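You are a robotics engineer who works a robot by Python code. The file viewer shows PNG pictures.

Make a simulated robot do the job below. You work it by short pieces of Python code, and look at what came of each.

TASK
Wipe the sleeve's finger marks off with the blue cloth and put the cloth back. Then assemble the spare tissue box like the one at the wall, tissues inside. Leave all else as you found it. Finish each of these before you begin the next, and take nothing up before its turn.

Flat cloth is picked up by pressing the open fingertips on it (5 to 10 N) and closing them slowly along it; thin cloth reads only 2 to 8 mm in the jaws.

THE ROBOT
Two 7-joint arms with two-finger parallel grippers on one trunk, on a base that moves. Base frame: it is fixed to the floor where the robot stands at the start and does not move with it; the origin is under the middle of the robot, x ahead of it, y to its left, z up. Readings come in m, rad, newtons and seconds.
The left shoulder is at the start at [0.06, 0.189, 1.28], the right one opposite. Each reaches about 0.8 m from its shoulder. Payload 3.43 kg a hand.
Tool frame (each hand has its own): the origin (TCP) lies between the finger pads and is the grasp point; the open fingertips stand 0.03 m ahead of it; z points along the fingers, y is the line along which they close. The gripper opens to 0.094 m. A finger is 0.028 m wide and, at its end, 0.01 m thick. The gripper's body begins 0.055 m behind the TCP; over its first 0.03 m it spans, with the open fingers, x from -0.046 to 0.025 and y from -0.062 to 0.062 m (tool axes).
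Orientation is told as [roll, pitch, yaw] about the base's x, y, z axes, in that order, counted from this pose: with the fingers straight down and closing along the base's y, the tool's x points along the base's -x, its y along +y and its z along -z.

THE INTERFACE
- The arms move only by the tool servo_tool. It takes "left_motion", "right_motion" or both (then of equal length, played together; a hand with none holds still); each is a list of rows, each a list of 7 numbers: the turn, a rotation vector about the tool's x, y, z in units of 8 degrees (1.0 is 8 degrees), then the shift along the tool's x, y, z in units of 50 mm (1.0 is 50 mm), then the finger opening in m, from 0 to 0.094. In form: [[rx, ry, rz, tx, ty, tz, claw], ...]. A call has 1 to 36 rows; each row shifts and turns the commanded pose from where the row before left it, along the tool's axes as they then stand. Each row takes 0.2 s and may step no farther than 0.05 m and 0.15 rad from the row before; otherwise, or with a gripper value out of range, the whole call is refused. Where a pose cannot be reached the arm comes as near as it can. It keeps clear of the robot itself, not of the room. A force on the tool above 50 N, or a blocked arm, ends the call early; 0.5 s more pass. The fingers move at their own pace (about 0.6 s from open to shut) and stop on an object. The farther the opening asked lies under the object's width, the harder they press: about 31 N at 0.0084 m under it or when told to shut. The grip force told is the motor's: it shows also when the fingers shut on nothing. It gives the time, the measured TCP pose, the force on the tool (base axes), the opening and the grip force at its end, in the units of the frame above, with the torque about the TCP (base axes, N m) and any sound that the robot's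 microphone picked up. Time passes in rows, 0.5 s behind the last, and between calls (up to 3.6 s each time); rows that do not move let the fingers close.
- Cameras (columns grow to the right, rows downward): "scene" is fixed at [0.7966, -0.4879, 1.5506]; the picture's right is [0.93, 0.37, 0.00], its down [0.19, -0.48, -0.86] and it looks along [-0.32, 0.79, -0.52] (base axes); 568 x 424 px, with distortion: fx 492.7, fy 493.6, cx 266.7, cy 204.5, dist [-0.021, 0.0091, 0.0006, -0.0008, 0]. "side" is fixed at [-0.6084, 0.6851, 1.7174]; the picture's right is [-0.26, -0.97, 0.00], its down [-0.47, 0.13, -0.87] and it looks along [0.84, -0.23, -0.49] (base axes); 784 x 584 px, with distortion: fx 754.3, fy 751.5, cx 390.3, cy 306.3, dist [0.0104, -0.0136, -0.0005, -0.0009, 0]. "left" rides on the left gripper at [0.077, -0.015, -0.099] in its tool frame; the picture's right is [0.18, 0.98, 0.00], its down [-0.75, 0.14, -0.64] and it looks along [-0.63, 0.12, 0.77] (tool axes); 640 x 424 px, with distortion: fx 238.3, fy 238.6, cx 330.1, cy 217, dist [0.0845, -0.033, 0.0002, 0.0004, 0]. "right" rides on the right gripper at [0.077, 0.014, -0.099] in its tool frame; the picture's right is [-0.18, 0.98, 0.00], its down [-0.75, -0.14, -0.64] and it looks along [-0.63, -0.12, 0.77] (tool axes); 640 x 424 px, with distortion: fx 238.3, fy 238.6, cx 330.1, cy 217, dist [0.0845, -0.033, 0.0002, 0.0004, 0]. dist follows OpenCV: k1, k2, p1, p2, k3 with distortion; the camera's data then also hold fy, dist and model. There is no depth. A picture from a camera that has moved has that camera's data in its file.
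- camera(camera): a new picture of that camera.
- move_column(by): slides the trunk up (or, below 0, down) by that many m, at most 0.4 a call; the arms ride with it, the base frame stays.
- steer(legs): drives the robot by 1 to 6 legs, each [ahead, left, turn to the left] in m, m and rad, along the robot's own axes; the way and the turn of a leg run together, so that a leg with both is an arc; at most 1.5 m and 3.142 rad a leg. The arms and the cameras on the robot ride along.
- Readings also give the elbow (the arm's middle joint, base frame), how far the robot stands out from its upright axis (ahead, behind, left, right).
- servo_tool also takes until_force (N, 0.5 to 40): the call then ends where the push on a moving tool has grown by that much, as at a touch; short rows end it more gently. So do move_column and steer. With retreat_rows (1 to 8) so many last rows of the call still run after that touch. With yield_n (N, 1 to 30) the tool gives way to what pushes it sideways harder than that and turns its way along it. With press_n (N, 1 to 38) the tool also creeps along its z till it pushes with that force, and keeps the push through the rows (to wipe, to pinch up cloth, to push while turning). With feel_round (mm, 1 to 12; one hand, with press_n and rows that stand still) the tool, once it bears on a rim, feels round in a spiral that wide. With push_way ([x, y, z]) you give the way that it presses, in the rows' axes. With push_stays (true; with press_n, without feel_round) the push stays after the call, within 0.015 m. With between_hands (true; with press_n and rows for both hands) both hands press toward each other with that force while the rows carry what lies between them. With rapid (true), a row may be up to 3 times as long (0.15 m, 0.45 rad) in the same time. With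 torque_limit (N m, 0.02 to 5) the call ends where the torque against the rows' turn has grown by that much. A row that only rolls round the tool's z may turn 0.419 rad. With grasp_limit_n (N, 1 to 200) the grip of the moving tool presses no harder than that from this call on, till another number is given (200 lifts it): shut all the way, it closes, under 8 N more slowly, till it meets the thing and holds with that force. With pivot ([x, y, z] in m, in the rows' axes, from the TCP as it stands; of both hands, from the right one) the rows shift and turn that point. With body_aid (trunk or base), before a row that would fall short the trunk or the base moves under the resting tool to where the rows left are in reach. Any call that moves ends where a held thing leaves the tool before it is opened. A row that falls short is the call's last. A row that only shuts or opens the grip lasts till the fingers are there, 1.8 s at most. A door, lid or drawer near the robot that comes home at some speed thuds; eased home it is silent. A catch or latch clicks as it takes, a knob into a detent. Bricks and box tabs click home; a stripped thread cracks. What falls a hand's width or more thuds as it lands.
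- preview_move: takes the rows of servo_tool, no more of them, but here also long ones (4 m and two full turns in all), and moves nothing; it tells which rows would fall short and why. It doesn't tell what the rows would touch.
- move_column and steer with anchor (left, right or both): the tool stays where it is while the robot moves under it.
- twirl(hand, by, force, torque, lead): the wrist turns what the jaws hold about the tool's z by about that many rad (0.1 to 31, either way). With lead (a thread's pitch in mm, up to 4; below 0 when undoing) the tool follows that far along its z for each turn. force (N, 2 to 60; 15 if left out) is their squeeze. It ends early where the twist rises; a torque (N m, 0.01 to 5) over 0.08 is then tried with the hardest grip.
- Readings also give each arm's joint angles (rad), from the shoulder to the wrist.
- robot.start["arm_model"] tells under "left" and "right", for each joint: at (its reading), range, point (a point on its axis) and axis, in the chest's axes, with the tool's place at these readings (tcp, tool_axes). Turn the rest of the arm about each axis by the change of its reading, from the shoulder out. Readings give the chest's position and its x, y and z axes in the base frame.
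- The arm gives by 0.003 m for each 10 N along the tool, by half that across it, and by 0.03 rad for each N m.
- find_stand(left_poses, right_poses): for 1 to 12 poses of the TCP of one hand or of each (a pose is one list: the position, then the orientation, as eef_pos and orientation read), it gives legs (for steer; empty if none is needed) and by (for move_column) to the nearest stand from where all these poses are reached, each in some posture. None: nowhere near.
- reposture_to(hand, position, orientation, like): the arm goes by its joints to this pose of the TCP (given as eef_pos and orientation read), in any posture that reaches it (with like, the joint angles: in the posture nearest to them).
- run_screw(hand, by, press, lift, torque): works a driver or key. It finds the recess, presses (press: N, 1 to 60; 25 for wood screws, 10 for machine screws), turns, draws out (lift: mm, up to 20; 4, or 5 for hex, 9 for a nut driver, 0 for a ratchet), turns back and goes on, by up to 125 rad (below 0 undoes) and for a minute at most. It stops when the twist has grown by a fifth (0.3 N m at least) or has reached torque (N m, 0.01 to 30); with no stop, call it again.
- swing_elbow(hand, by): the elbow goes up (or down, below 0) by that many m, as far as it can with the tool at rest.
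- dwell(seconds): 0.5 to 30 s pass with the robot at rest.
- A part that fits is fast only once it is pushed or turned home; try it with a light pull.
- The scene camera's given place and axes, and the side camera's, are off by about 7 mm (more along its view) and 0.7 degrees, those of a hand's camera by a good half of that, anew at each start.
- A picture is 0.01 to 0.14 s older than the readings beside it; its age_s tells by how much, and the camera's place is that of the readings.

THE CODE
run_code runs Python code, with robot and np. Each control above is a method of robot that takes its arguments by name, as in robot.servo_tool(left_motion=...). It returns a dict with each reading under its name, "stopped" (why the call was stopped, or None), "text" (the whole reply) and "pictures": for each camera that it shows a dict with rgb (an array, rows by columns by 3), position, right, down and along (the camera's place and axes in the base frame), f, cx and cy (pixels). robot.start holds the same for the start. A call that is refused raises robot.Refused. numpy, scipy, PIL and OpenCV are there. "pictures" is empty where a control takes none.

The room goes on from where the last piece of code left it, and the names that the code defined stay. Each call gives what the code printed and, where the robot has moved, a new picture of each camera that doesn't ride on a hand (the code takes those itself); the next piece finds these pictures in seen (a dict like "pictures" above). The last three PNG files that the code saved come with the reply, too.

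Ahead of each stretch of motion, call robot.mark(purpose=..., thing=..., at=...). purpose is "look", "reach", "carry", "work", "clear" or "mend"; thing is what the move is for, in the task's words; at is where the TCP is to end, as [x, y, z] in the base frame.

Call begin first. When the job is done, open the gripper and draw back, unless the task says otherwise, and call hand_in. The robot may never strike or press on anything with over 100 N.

Request:
begin()

```text
The code runs in /workdir/runs/start0.
clock: 0.0
left_eef_pos: [0.3351, 0.4646, 1.1467]
left_orientation: [-0.002, 0.001, 0.001]
left_ft_force: [0.2, 0.3, -0.1]
left_moment: [-0.02, 0.01, -0.01]
left_width: 0.094
left_grip_force: 0.0
left_joint angles: [0.787, 0.295, 0.433, 1.663, 0.0, 0.75, -0.787]
left_elbow: [0.1863, 0.3172, 1.527]
right_eef_pos: [0.3489, 0.037, 1.096]
right_orientation: [-0.001, 0.001, 0.001]
right_ft_force: [1.0, 0.2, -0.4]
right_moment: [0.05, 0.03, -0.03]
right_width: 0.0942
right_grip_force: 0.1
right_joint angles: [-0.663, 0.517, 0.145, 1.977, 0.0, 0.503, 0.661]
right_elbow: [0.2215, -0.0603, 1.5232]
trunk travel left (down, up): [-0.852, 0.138]
robot x, y, heading: [0.0033, -0.0019, 0.006]
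stands out: [0.403, 0.23, 0.527, 0.279]
chest position: [0.0012, 0.0018, 1.2789]
chest axes: [[1.0, 0.0, -0.0012], [0.0, 1.0, -0.0015], [0.0012, 0.0015, 1.0]]
at 0 s; pictures: scene, side
```

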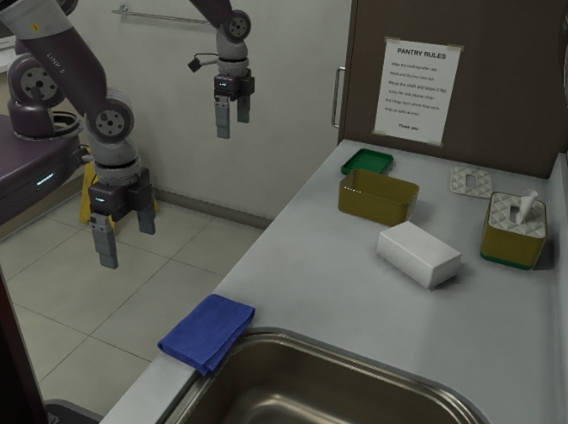

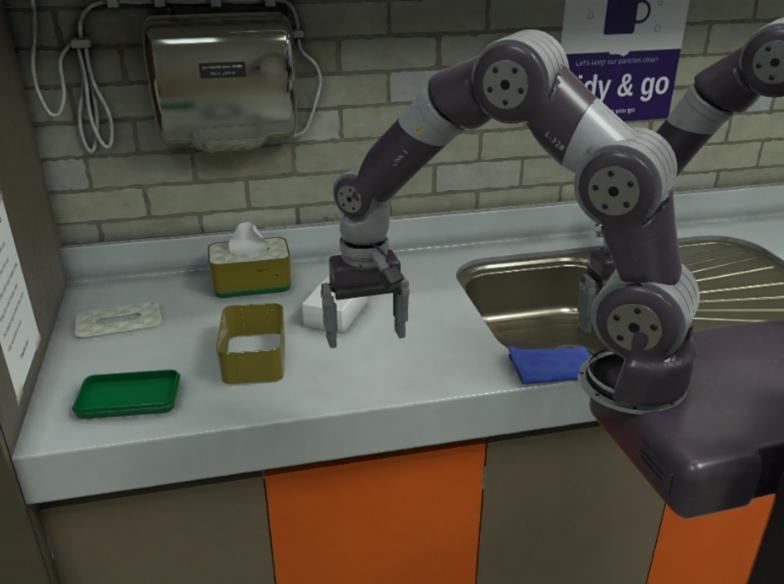

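```python
import numpy as np, cv2
from PIL import Image
print(robot.start.keys())
print(robot.start['text'] if 'text' in robot.start else '')
for k,v in robot.start['pictures'].items():
    print(k,{a:b for a,b in v.items() if a!='rgb'})
print(robot.start['arm_model'])
def crop(p,box,s,name):
    im=Image.fromarray(p['rgb']).crop(box)
    im=im.resize((int(im.width*s),int(im.height*s)),Image.BICUBIC); im.save(name)
P0=robot.start['pictures']
crop(P0['scene'],(320,130,568,310),5,'a.png')
crop(P0['side'],(50,200,420,440),4,'b.png')
```

```text
dict_keys(['stopped', 'text', 'clock', 'left_eef_pos', 'left_orientation', 'left_ft_force', 'left_moment', 'left_width', 'left_grip_force', 'left_joint angles', 'left_elbow', 'right_eef_pos', 'right_orientation', 'right_ft_force', 'right_moment', 'right_width', 'right_grip_force', 'right_joint angles', 'right_elbow', 'trunk travel left (down, up)', 'robot x, y, heading', 'stands out', 'chest position', 'chest axes', 'pictures', 'arm_model'])
clock: 0.0
left_eef_pos: [0.3351, 0.4646, 1.1467]
left_orientation: [-0.002, 0.001, 0.001]
left_ft_force: [0.2, 0.3, -0.1]
left_moment: [-0.02, 0.01, -0.01]
left_width: 0.094
left_grip_force: 0.0
left_joint angles: [0.787, 0.295, 0.433, 1.663, 0.0, 0.75, -0.787]
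left_elbow: [0.1863, 0.3172, 1.527]
right_eef_pos: [0.3489, 0.037, 1.096]
right_orientation: [-0.001, 0.001, 0.001]
right_ft_force: [1.0, 0.2, -0.4]
right_moment: [0.05, 0.03, -0.03]
right_width: 0.0942
right_grip_force: 0.1
right_joint angles: [-0.663, 0.517, 0.145, 1.977, 0.0, 0.503, 0.661]
right_elbow: [0.2215, -0.0603, 1.5232]
trunk travel left (down, up): [-0.852, 0.138]
robot x, y, heading: [0.0033, -0.0019, 0.006]
stands out: [0.403, 0.23, 0.527, 0.279]
chest position: [0.0012, 0.0018, 1.2789]
chest axes: [[1.0, 0.0, -0.0012], [0.0, 1.0, -0.0015], [0.0012, 0.0015, 1.0]]
scene {'position': array([ 0.7966, -0.4879,  1.5506]), 'right': array([0.9276, 0.3736, 0.    ]), 'down': array([ 0.1931, -0.4795, -0.856 ]), 'along': array([-0.3198,  0.794 , -0.5169]), 'f': 492.7, 'cx': 266.7, 'cy': 204.5, 'fy': 493.6, 'dist': array([-0.021 ,  0.0091,  0.0006, -0.0008,  0.    ]), 'model': 'radial', 'age_s': 0.1}
right {'position': array([0.2718, 0.0504, 1.1974]), 'right': array([1.836e-01, 9.830e-01, 2.000e-04]), 'down': array([ 0.7542, -0.1409,  0.6413]), 'along': array([ 0.6305, -0.1177, -0.7673]), 'f': 238.3, 'cx': 330.1, 'cy': 217.0, 'fy': 238.6, 'dist': array([ 0.0845, -0.033 ,  0.0002,  0.0004,  0.    ]), 'model': 'radial', 'age_s': 0.044}
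left {'position': array([0.2567, 0.4512, 1.2474]), 'right': array([-1.842e-01,  9.829e-01, -4.000e-04]), 'down': array([0.7531, 0.1414, 0.6425]), 'along': array([ 0.6316,  0.118 , -0.7663]), 'f': 238.3, 'cx': 330.1, 'cy': 217.0, 'fy': 238.6, 'dist': array([ 0.0845, -0.033 ,  0.0002,  0.0004,  0.    ]), 'model': 'radial', 'age_s': 0.045}
side {'position': array([-0.6084,  0.6851,  1.7174]), 'right': array([-0.2603, -0.9655,  0.    ]), 'down': array([-0.4711,  0.127 , -0.8729]), 'along': array([ 0.8428, -0.2272, -0.4879]), 'f': 754.3, 'cx': 390.3, 'cy': 306.3, 'fy': 751.5, 'dist': array([ 0.0104, -0.0136, -0.0005, -0.0009,  0.    ]), 'model': 'radial', 'age_s': 0.038}
{'left': {'at': [0.78732, 0.29531, 0.43249, 1.66243, -0.00035, 0.75067, -0.78714], 'range': [[-2.25147, 2.25147], [-0.31416, 2.70526], [-0.45379, 1.65806], [0.03491, 2.56563], [-2.86234, 2.86234], [-2.00713, 0.95993], [-3.00197, 3.00197]], 'point': [[0.0586, 0.1871, -0.0993], [0.0585, 0.187, 0.0007], [0.0909, 0.2195, 0.1527], [0.1836, 0.3125, 0.2484], [0.2433, 0.3724, 0.209], [0.332, 0.4615, 0.0748], [0.3321, 0.4616, 0.0048]], 'axis': [[-0.0012, -0.0015, 1.0], [-0.7085, 0.7058, 0.0002], [-0.7085, 0.7058, 0.0002], [-0.7085, 0.7058, 0.0002], [-0.4826, -0.4846, 0.7295], [-0.7082, 0.706, 0.0005], [-0.0014, -0.002, 1.0]], 'slides': [False, False, False, False, False, False, False], 'tcp': [0.3323, 0.4619, -0.1302], 'tool_axes': [[-1.0, 0.0001, -0.0014], [0.0001, 1.0, 0.002], [0.0014, 0.002, -1.0]]}, 'right': {'at': [-0.6627, 0.51679, 0.14469, 1.97711, 0.00052, 0.50265, 0.66218], 'range': [[-2.25147, 2.25147], [-0.31416, 2.70526], [-0.45379, 1.65806], [0.03491, 2.56563], [-2.86234, 2.86234], [-2.00713, 0.95993], [-3.00197, 3.00197]], 'point': [[0.0586, -0.1906, -0.0998], [0.0585, -0.1907, 0.0002], [0.1202, -0.1426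, 0.1384], [0.2185, -0.066, 0.2426], [0.2754, -0.0215, 0.1836], [0.3455, 0.0333, 0.0226], [0.3456, 0.0334, -0.0474]], 'axis': [[0.0012, 0.0015, -1.0], [-0.6152, 0.7884, 0.0004], [-0.6152, 0.7884, 0.0004], [-0.6152, 0.7884, 0.0004], [0.3812, 0.2979, -0.8752], [-0.6149, 0.7886, 0.0007], [0.0014, 0.002, -1.0]], 'slides': [False, False, False, False, False, False, False], 'tcp': [0.3458, 0.0337, -0.1824], 'tool_axes': [[-1.0, 0.0, -0.0014], [0.0, 1.0, 0.002], [0.0014, 0.002, -1.0]]}}
at 0 s; pictures: a.png, b.png
```

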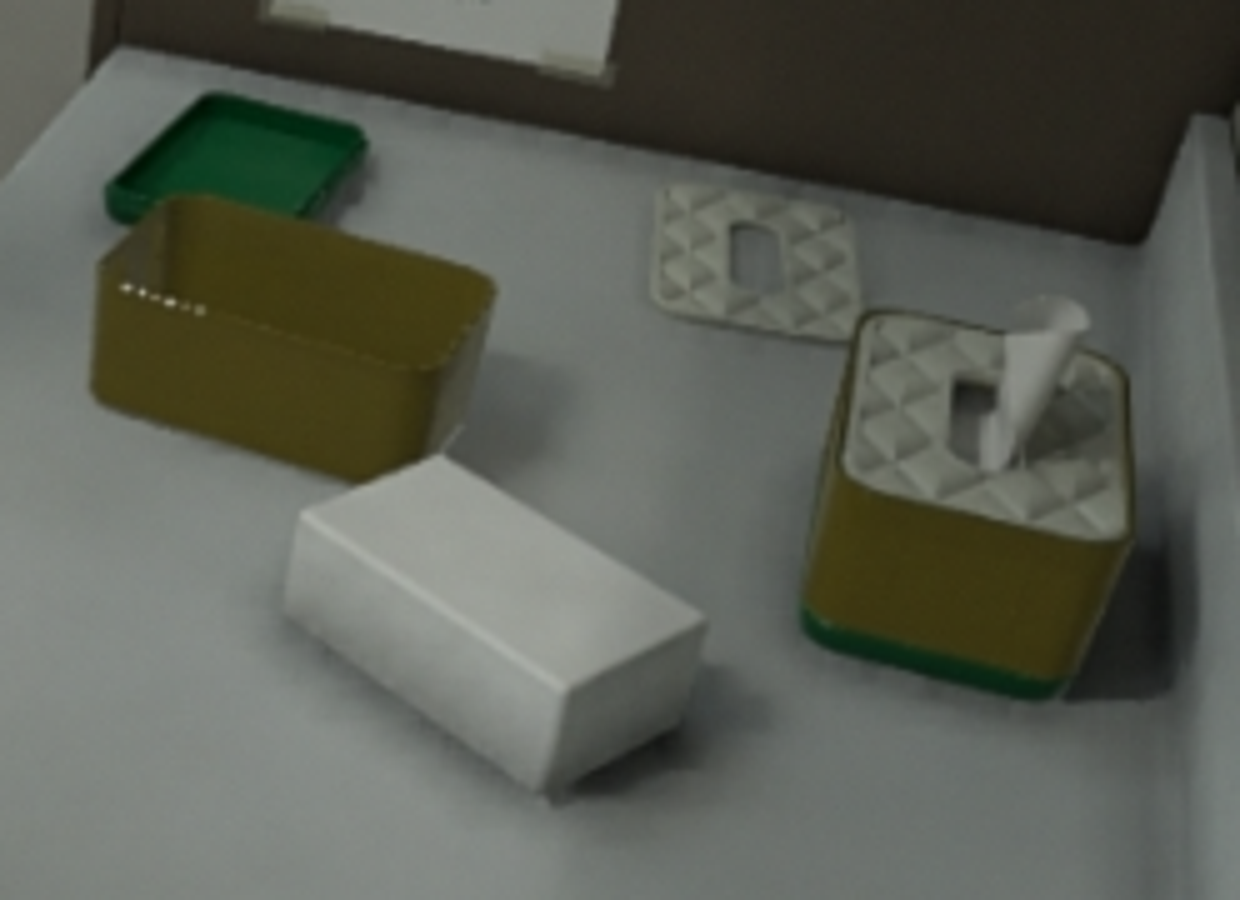

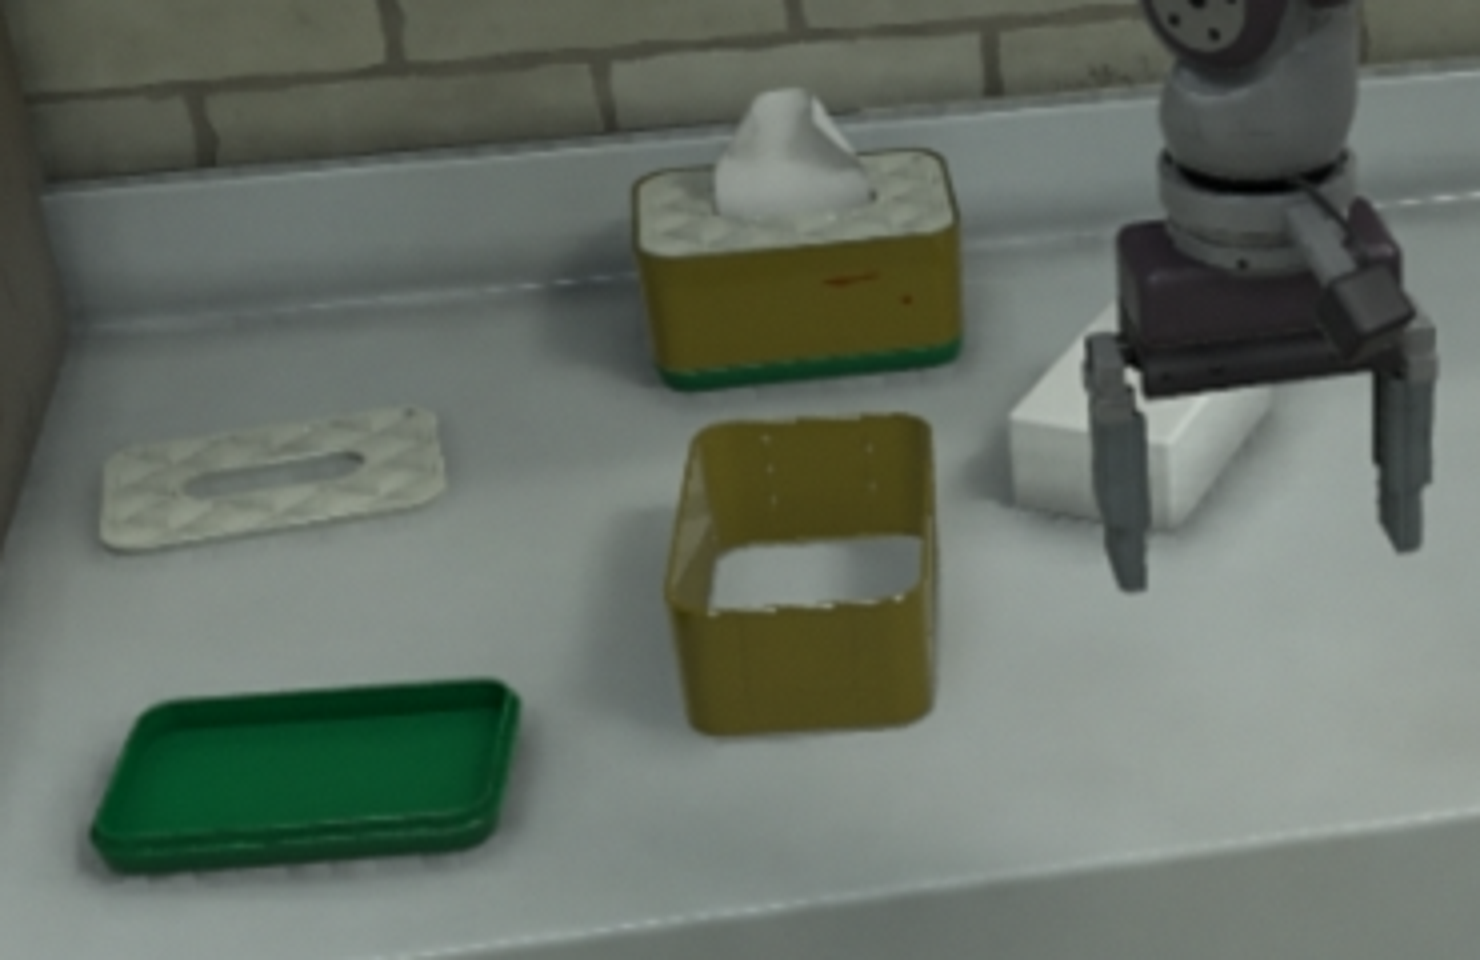

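```python
def cam(c): return robot.camera(camera=c)['pictures'][c]
L0=cam('left'); R0=cam('right')
crop(L0,(0,0,640,424),2,'a.png'); crop(R0,(0,0,640,424),2,'b.png')
crop(P0['scene'],(360,25,480,160),7,'c.png')
```

```text
at 0 s; pictures: a.png, b.png, c.png
```

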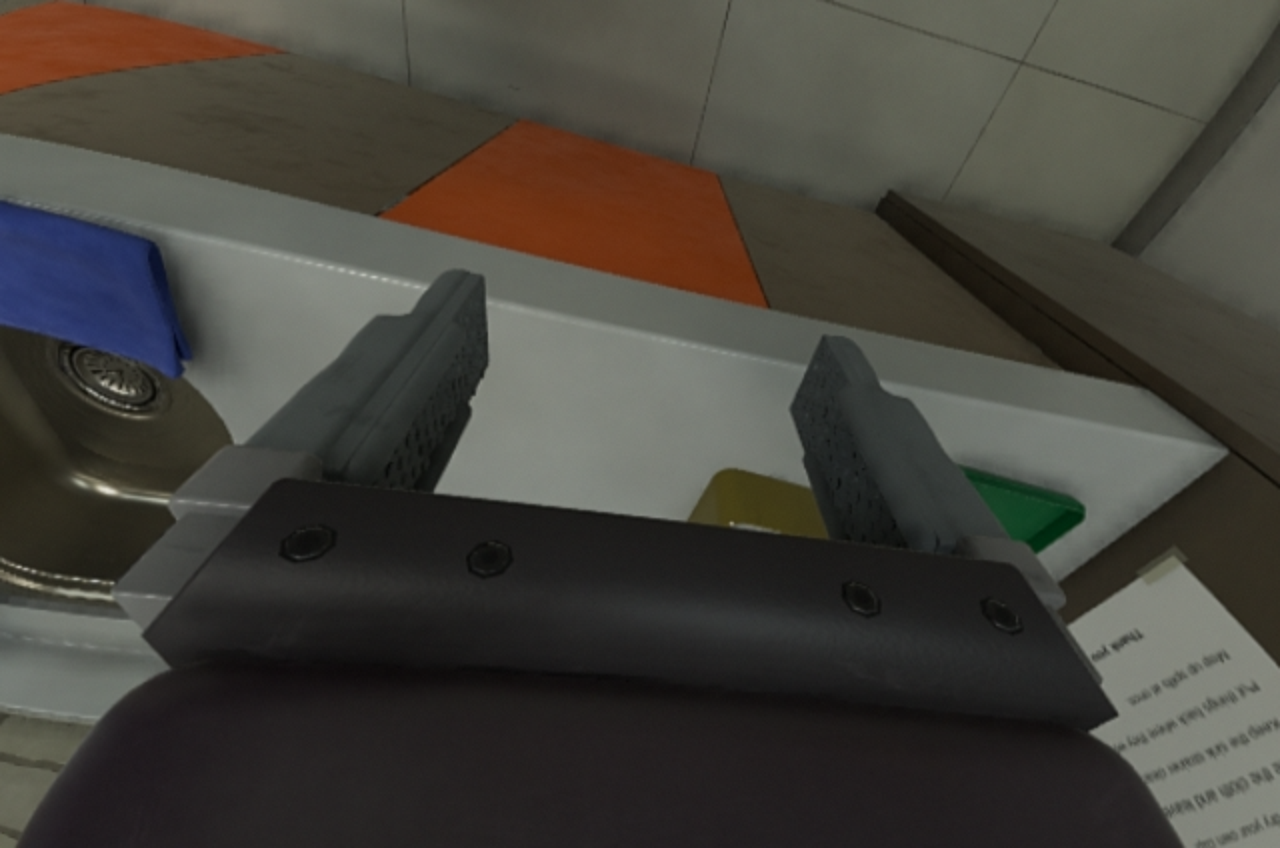

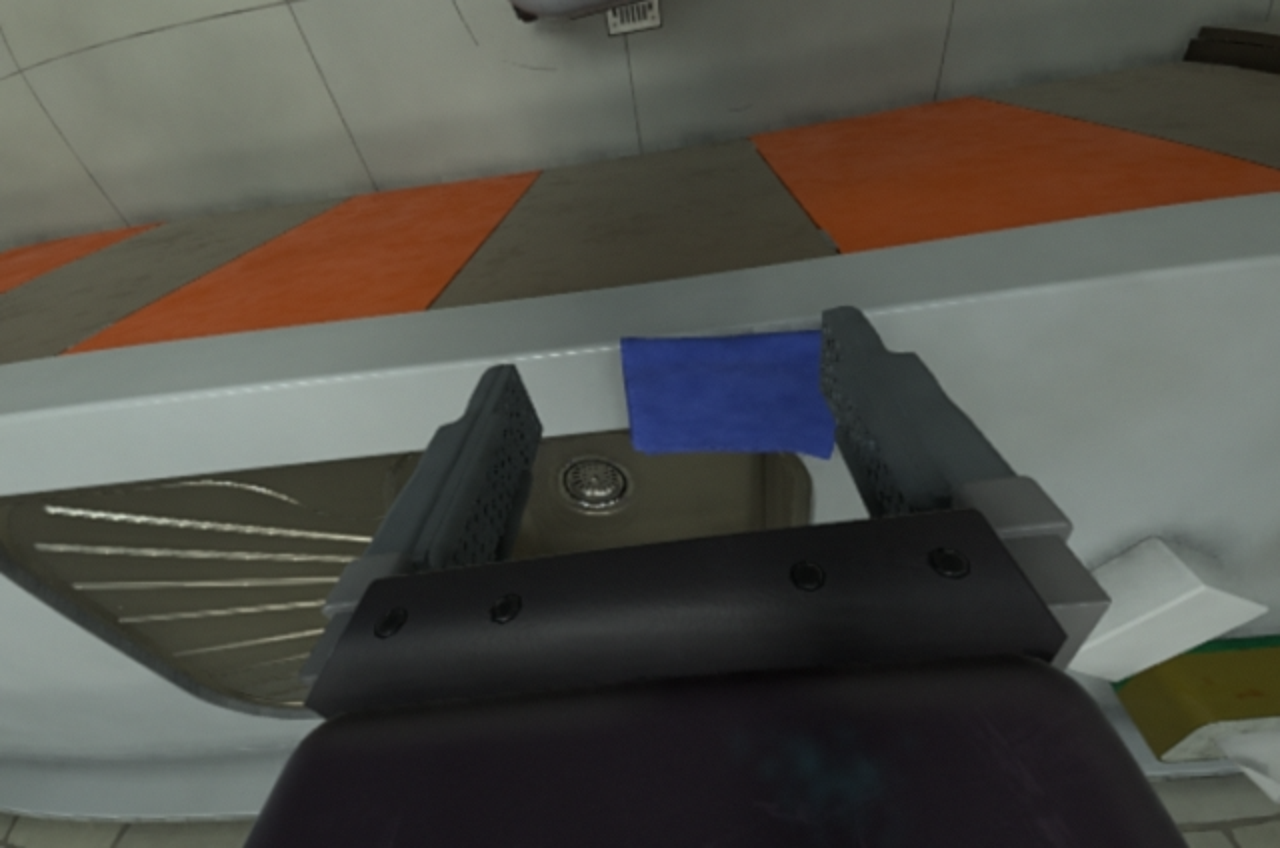

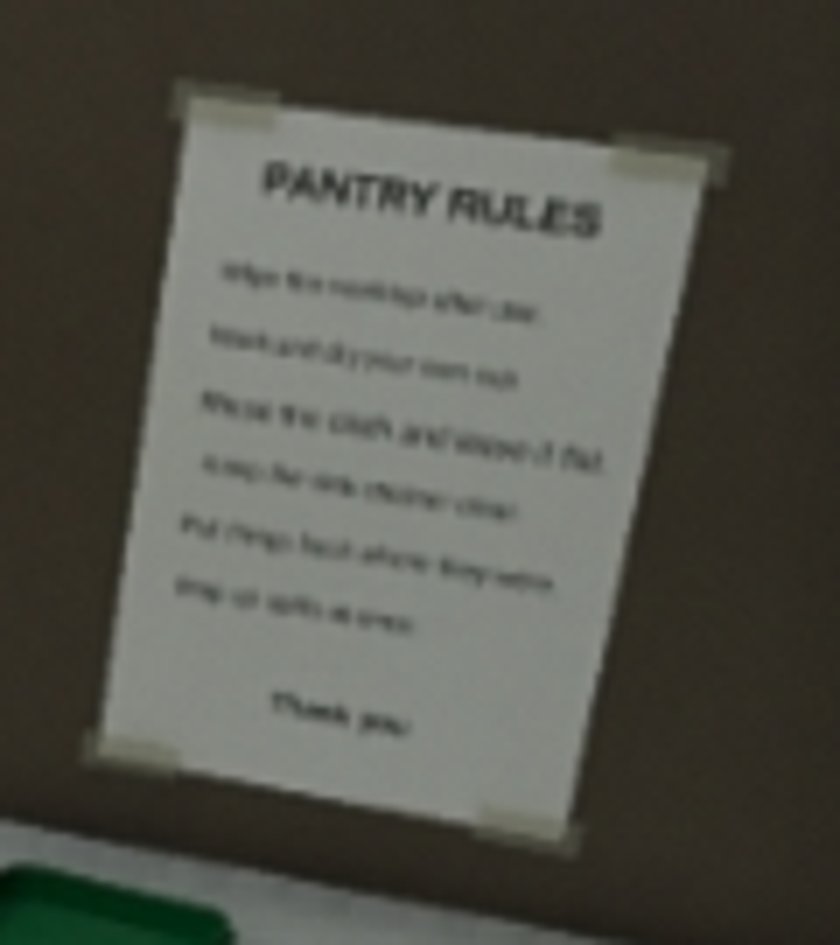

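```python
def avg(c,n=8):
    ps=[cam(c) for _ in range(n)]
    p=dict(ps[0]); p['rgb']=np.mean([q['rgb'].astype(float) for q in ps],0).round().astype(np.uint8); return p
S=avg('scene'); D=avg('side')
def cropg(p,box,s,name,g=1.0,grid=0):
    a=np.clip(p['rgb'].astype(float)*g,0,255).astype(np.uint8)
    im=Image.fromarray(a).crop(box)
    im=im.resize((int(im.width*s),int(im.height*s)),Image.BICUBIC)
    if grid:
        from PIL import ImageDraw
        d=ImageDraw.Draw(im)
        for x in range((box[0]//grid+1)*grid,box[2],grid):
            X=(x-box[0]+0.5)*s; d.line([(X,0),(X,8)],fill='yellow'); d.text((X+2,8),str(x),fill='yellow')
        for y in range((box[1]//grid+1)*grid,box[3],grid):
            Y=(y-box[1]+0.5)*s; d.line([(0,Y),(8,Y)],fill='yellow'); d.text((10,Y-5),str(y),fill='yellow')
    im.save(name)
cropg(S,(330,140,430,235),12,'a.png',1.8,10)
cropg(D,(200,290,300,390),11,'b.png',1.8,10)
cropg(D,(200,215,300,305),11,'c.png',1.8,10)
```

```text
at 0 s; pictures: a.png, b.png, c.png
```

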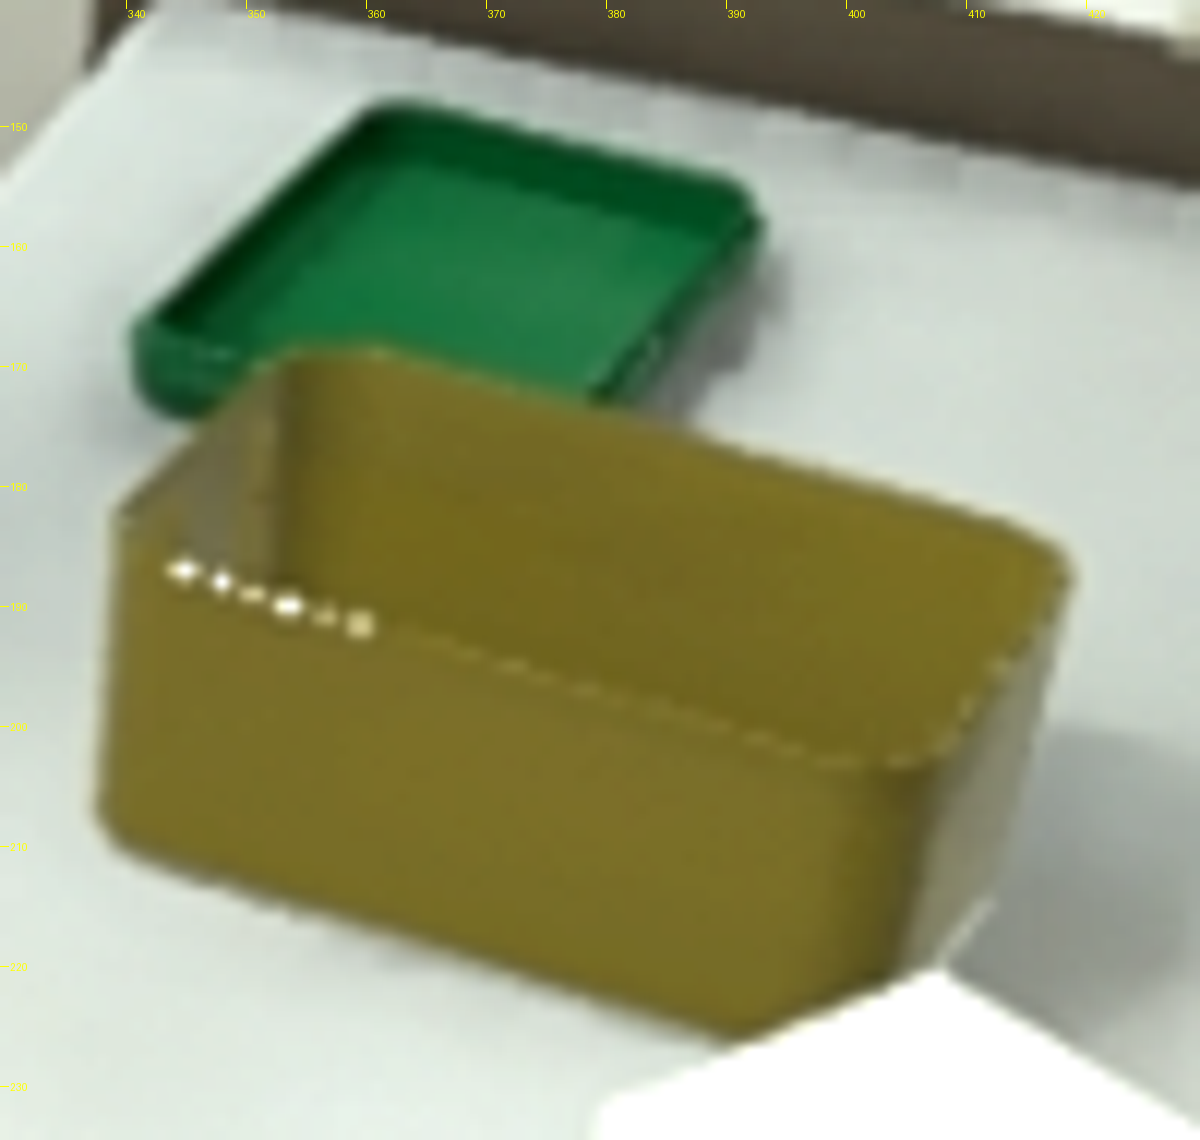

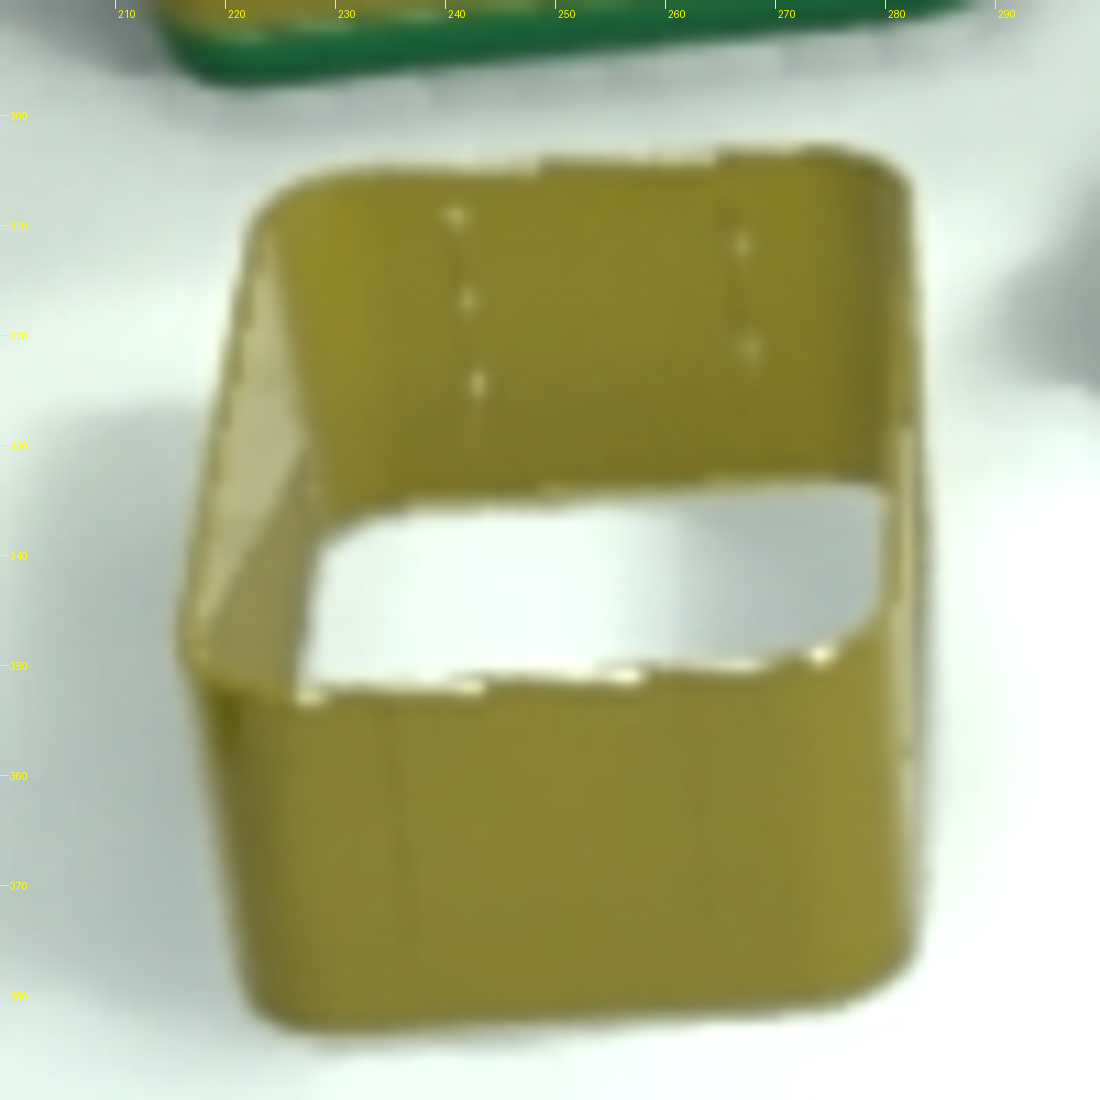

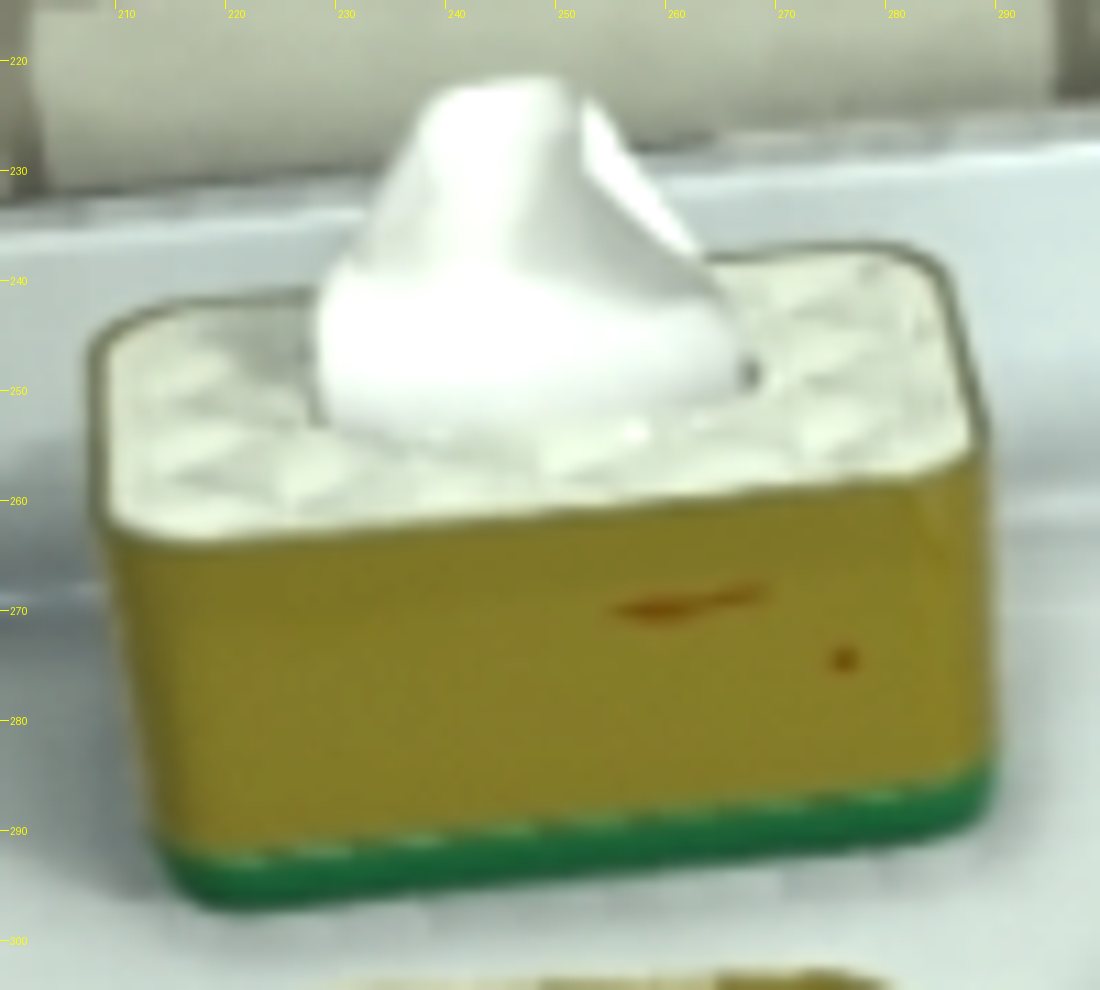

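```python
def KD(p): return np.array([[p['f'],0,p['cx']],[0,p.get('fy',p['f']),p['cy']],[0,0,1.]]), np.array(p.get('dist',np.zeros(5)),float)
def Rc(p): return np.array([p['right'],p['down'],p['along']],float)
def ray(p,uv):
    K,d=KD(p); n=cv2.undistortPointsIter(np.array([[uv]],float),K,d,None,None,(3,100,1e-10))[0,0]
    v=Rc(p).T@np.array([n[0],n[1],1]); return np.array(p['position'],float),v/np.linalg.norm(v)
def proj(p,X):
    K,d=KD(p); X=np.atleast_2d(np.array(X,float)); Xc=(X-p['position'])@Rc(p).T
    return cv2.projectPoints(Xc,np.zeros(3),np.zeros(3),K,d)[0][:,0]
def onz(p,uv,z):
    o,v=ray(p,uv); return o+v*(z-o[2])/v[2]
def tri(*obs):
    A=np.zeros((3,3));b=np.zeros(3)
    for p,uv in obs:
        o,v=ray(p,uv); M=np.eye(3)-np.outer(v,v); A+=M;b+=M@o
    X=np.linalg.solve(A,b)
    return X.round(4),[np.round(proj(p,X)[0]-uv,1) for p,uv in obs]
np.set_printoptions(precision=4,suppress=True)
cropg(S,(440,160,560,280),9,'a.png',1.6,10)
cropg(S,(365,210,475,300),10,'b.png',1.2,10)
cropg(D,(60,290,200,430),8,'c.png',1.6,10)
```

```text
at 0 s; pictures: a.png, b.png, c.png
```

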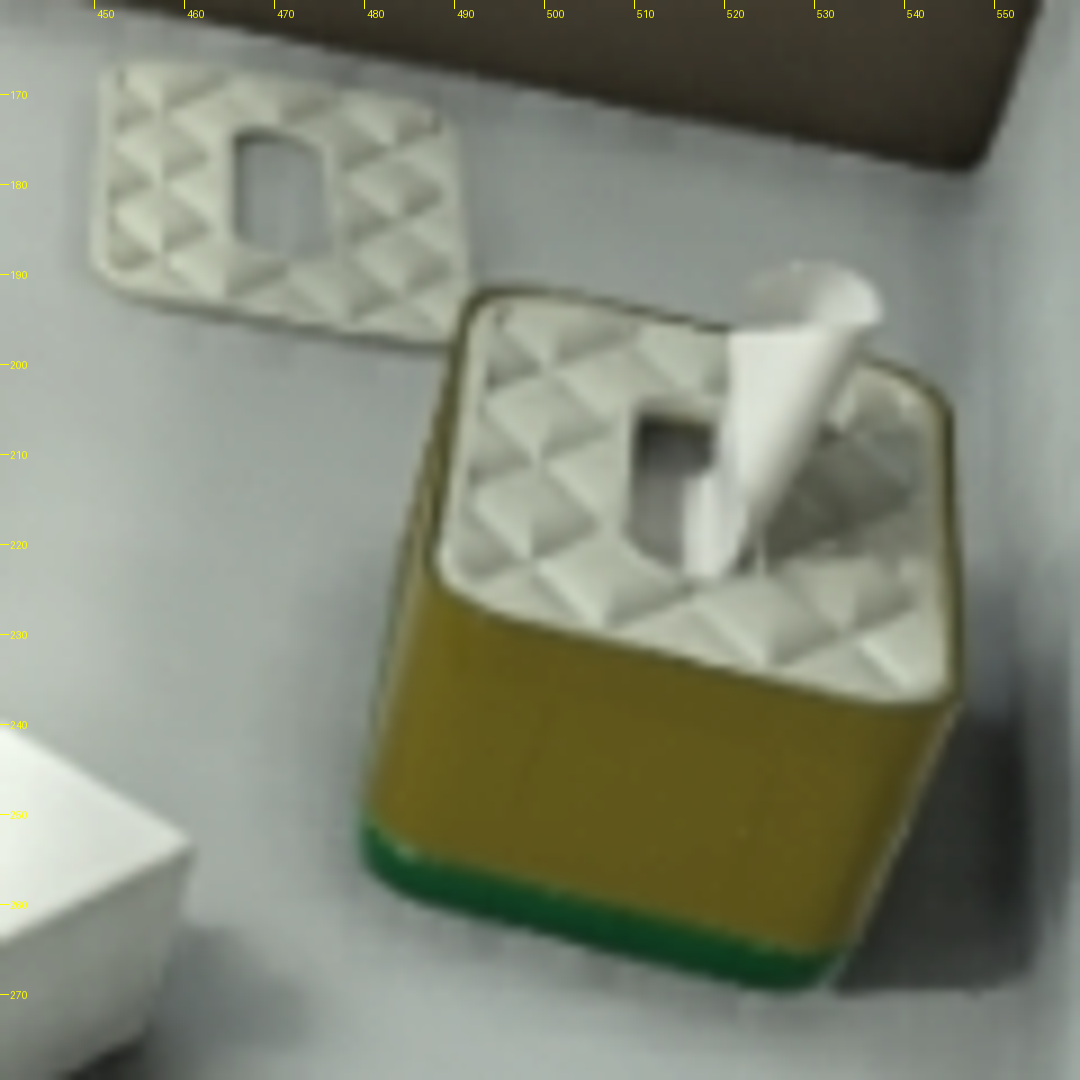

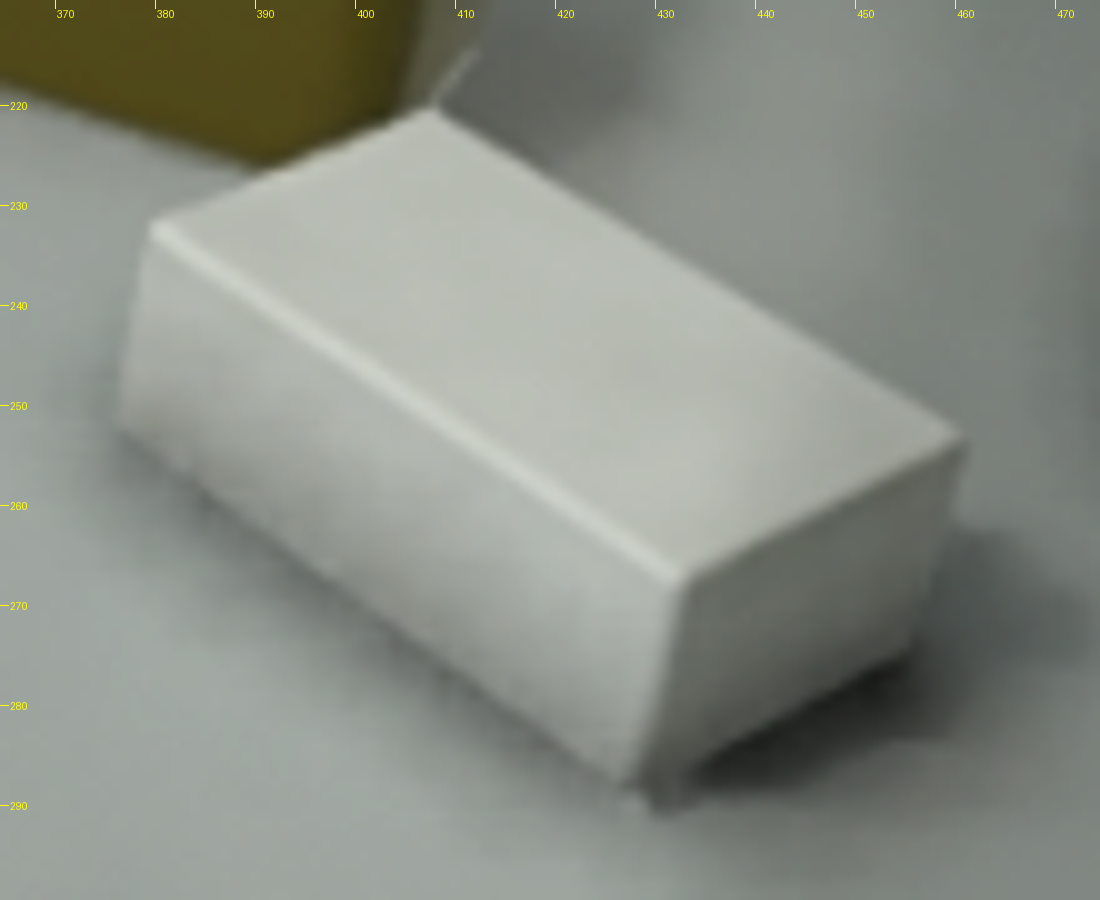

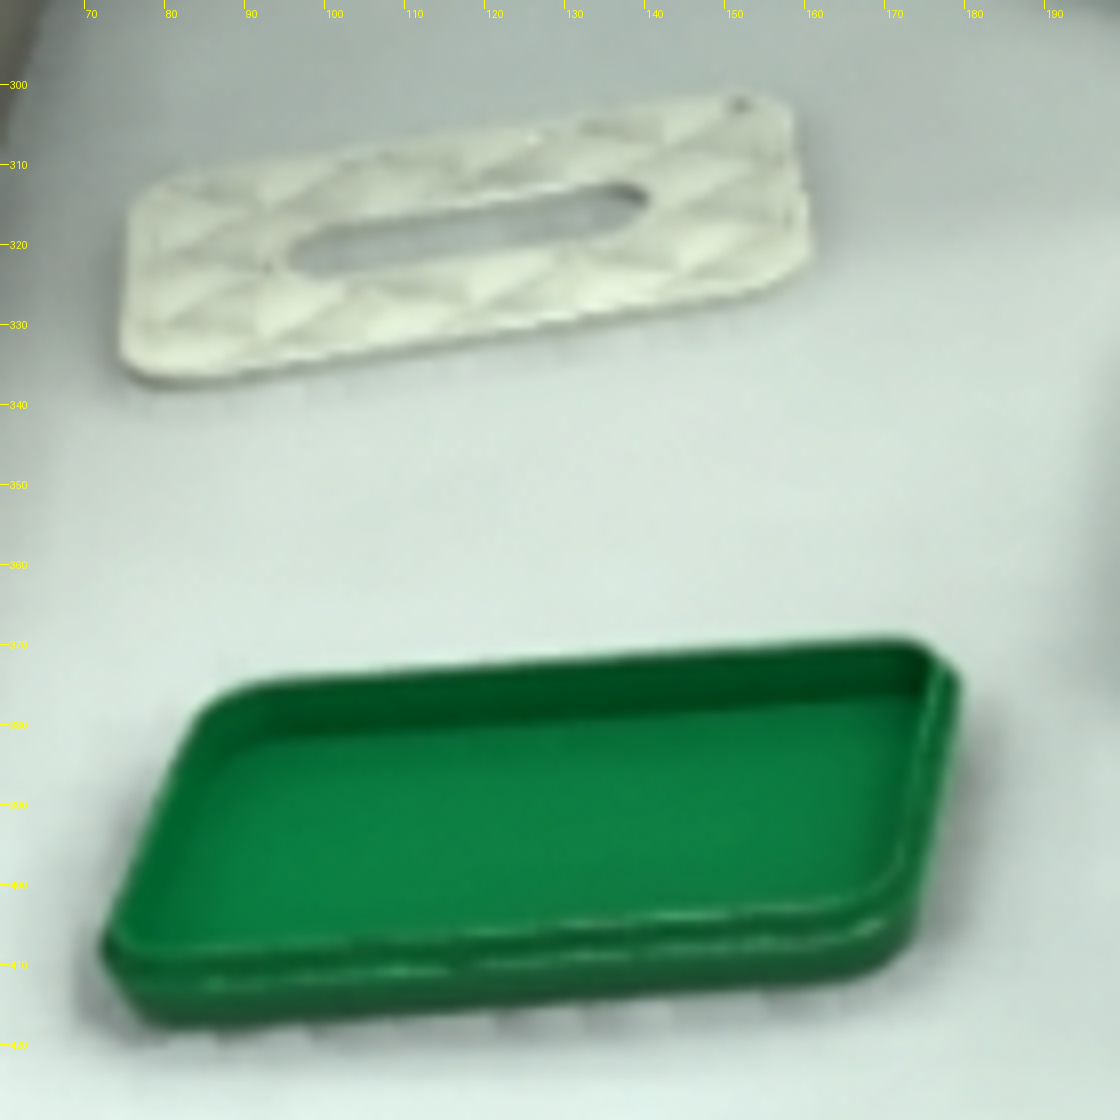

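```python
R0=avg('right',4);L0=avg('left',4)
cropg(S,(145,280,275,390),9,'a.png',1.8,10)
cropg(D,(495,330,615,400),10,'b.png',1.8,10)
cropg(R0,(295,145,445,245),8,'c.png',1.8,10)
```

```text
at 0 s; pictures: a.png, b.png, c.png
```

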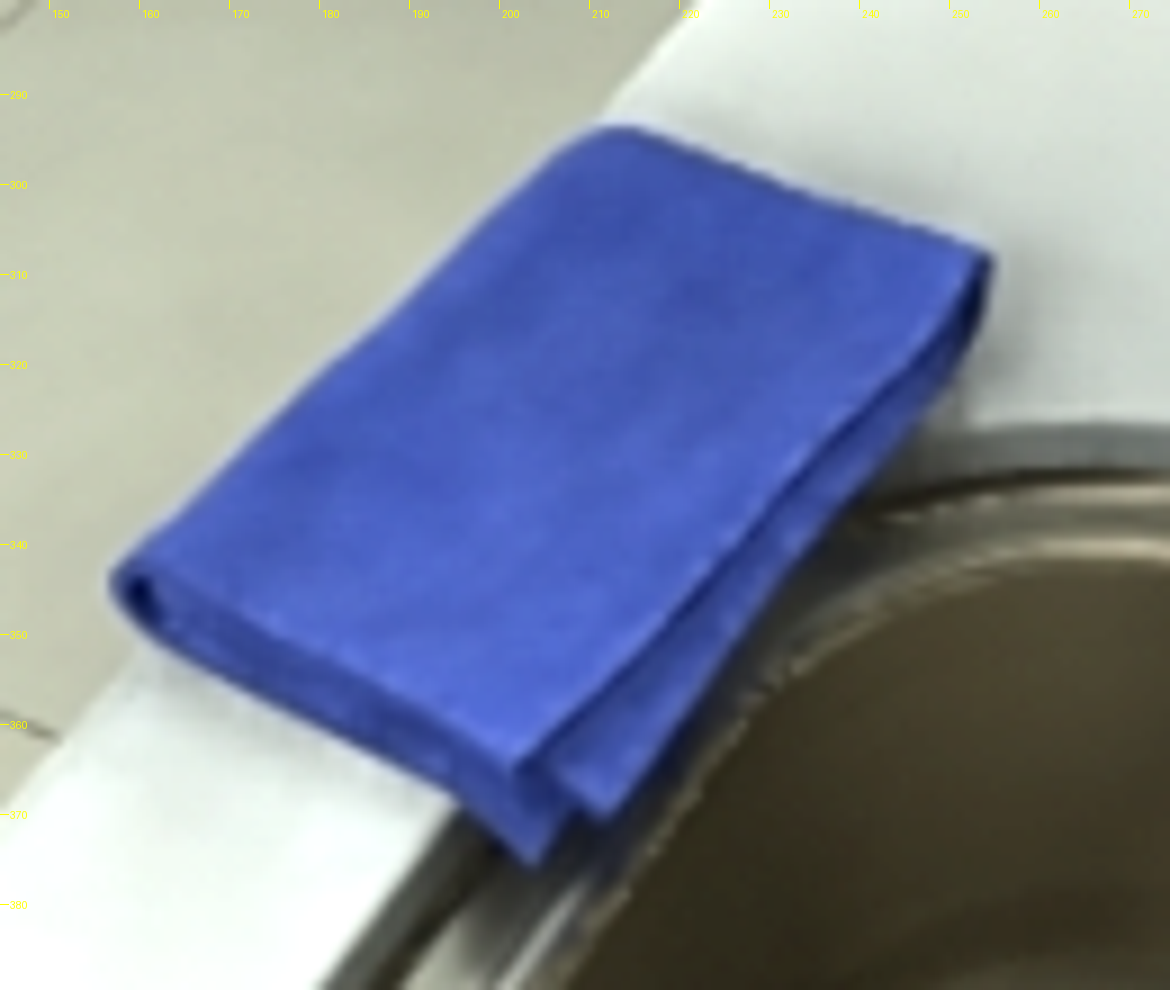

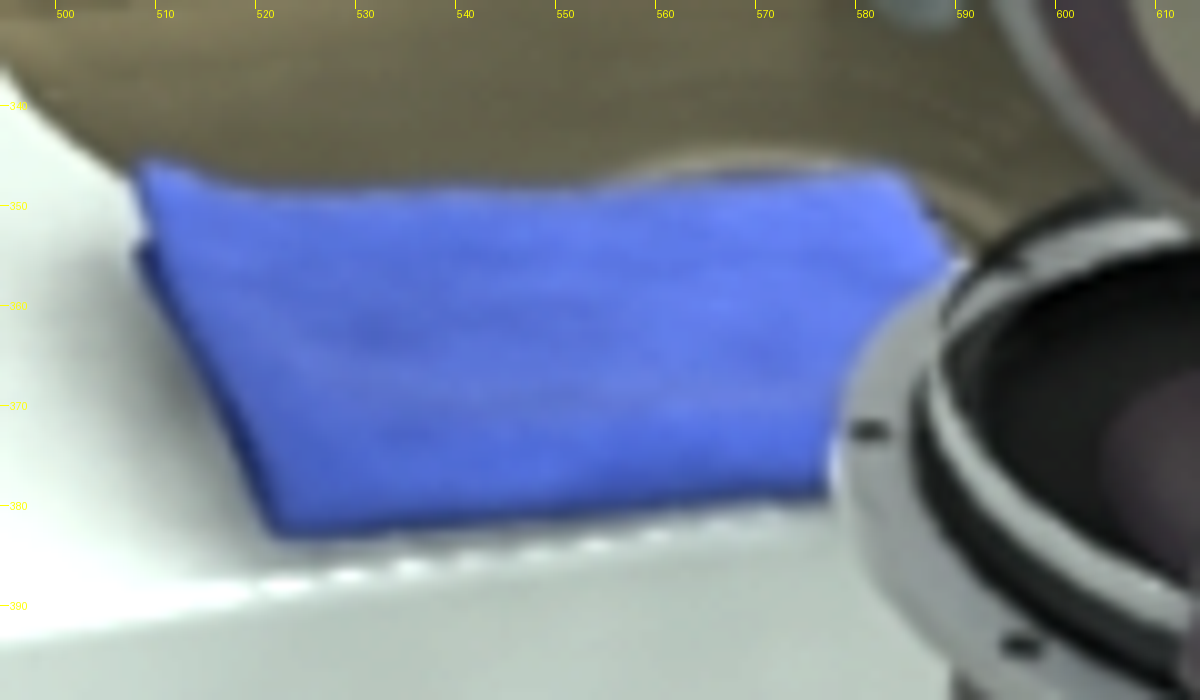

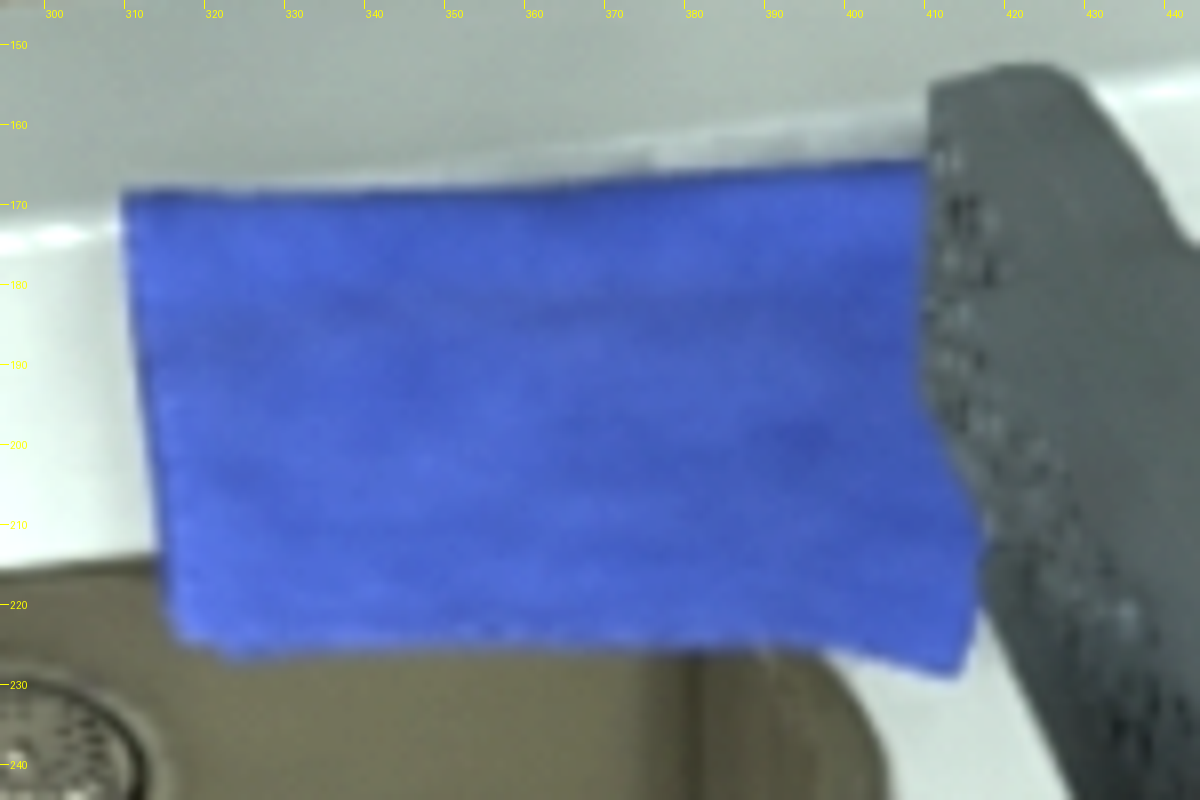

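```python
print('cloth far-left top', tri((S,(254.5,307.5)),(D,(508.5,345.5)),(R0,(414.5,229)),(L0,(89,188))))
print('cloth far-right top', tri((S,(202,364)),(D,(584,347)),(R0,(316,224))))
print('cloth near-right', tri((S,(157,344)),(R0,(310,168.5))))
print('cloth near-left', tri((S,(211,294)),(D,(521,380)),(L0,(77,121))))
print('pack top near-left', tri((S,(407.5,220)),(D,(302.5,303.5)),(R0,(633,305))))
print('pack top near-right', tri((S,(379.5,232)),(D,(341.5,310)),(R0,(602,293))))
print('pack bot near-right', tri((S,(376.5,252)),(D,(342,331.5)),(R0,(578,268.5))))
print('counter corner', tri((S,(344,139)),(D,(12,456)),(L0,(614,226))))
print('lid slot ctr', tri((S,(470.8,181)),(D,(118,318))))
cropg(D,(290,270,390,350),11,'a.png',1.2,10)
cropg(R0,(520,250,640,410),8,'b.png',1.6,10)
cropg(L0,(320,190,640,310),4,'c.png',1.6,10)
```

```text
cloth far-left top (array([0.5317, 0.1307, 0.9306]), [array([ 4.2, -2.3]), array([4.1, 1.3]), array([ 0.5, -2.9]), array([-0.2,  1.4])])
cloth far-right top (array([ 0.502 , -0.0152,  0.9237]), [array([ 4.7, -2.3]), array([3.3, 0.2]), array([-0.6, -2.1])])
cloth near-right (array([ 0.4092, -0.0067,  0.9223]), [array([ 3.3, -1.7]), array([-4.2, -2.5])])
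cloth near-left (array([0.4314, 0.1477, 0.9164]), [array([ 3.1, -2.4]), array([4. , 2.6]), array([0.7, 1.1])])
pack top near-left (array([0.7518, 0.4966, 0.9578]), [array([ 4.7, -3.5]), array([4.5, 2. ]), array([ 1.5, -3.8])])
pack top near-right (array([0.7025, 0.4246, 0.9581]), [array([ 4.8, -3.6]), array([4.7, 2.3]), array([ 1.5, -3.3])])
pack bot near-right (array([0.7031, 0.4245, 0.9064]), [array([ 5.2, -4. ]), array([4.9, 2.2]), array([ 0.6, -3.6])])
counter corner (array([0.4701, 1.0282, 0.8954]), [array([ 1.4, -3.1]), array([2.5, 4.9]), array([-2.9, -0.3])])
lid slot ctr (array([0.882 , 0.8769, 0.8976]), [array([ 3.2, -4.3]), array([3.7, 5.9])])
at 0 s; pictures: a.png, b.png, c.png
```

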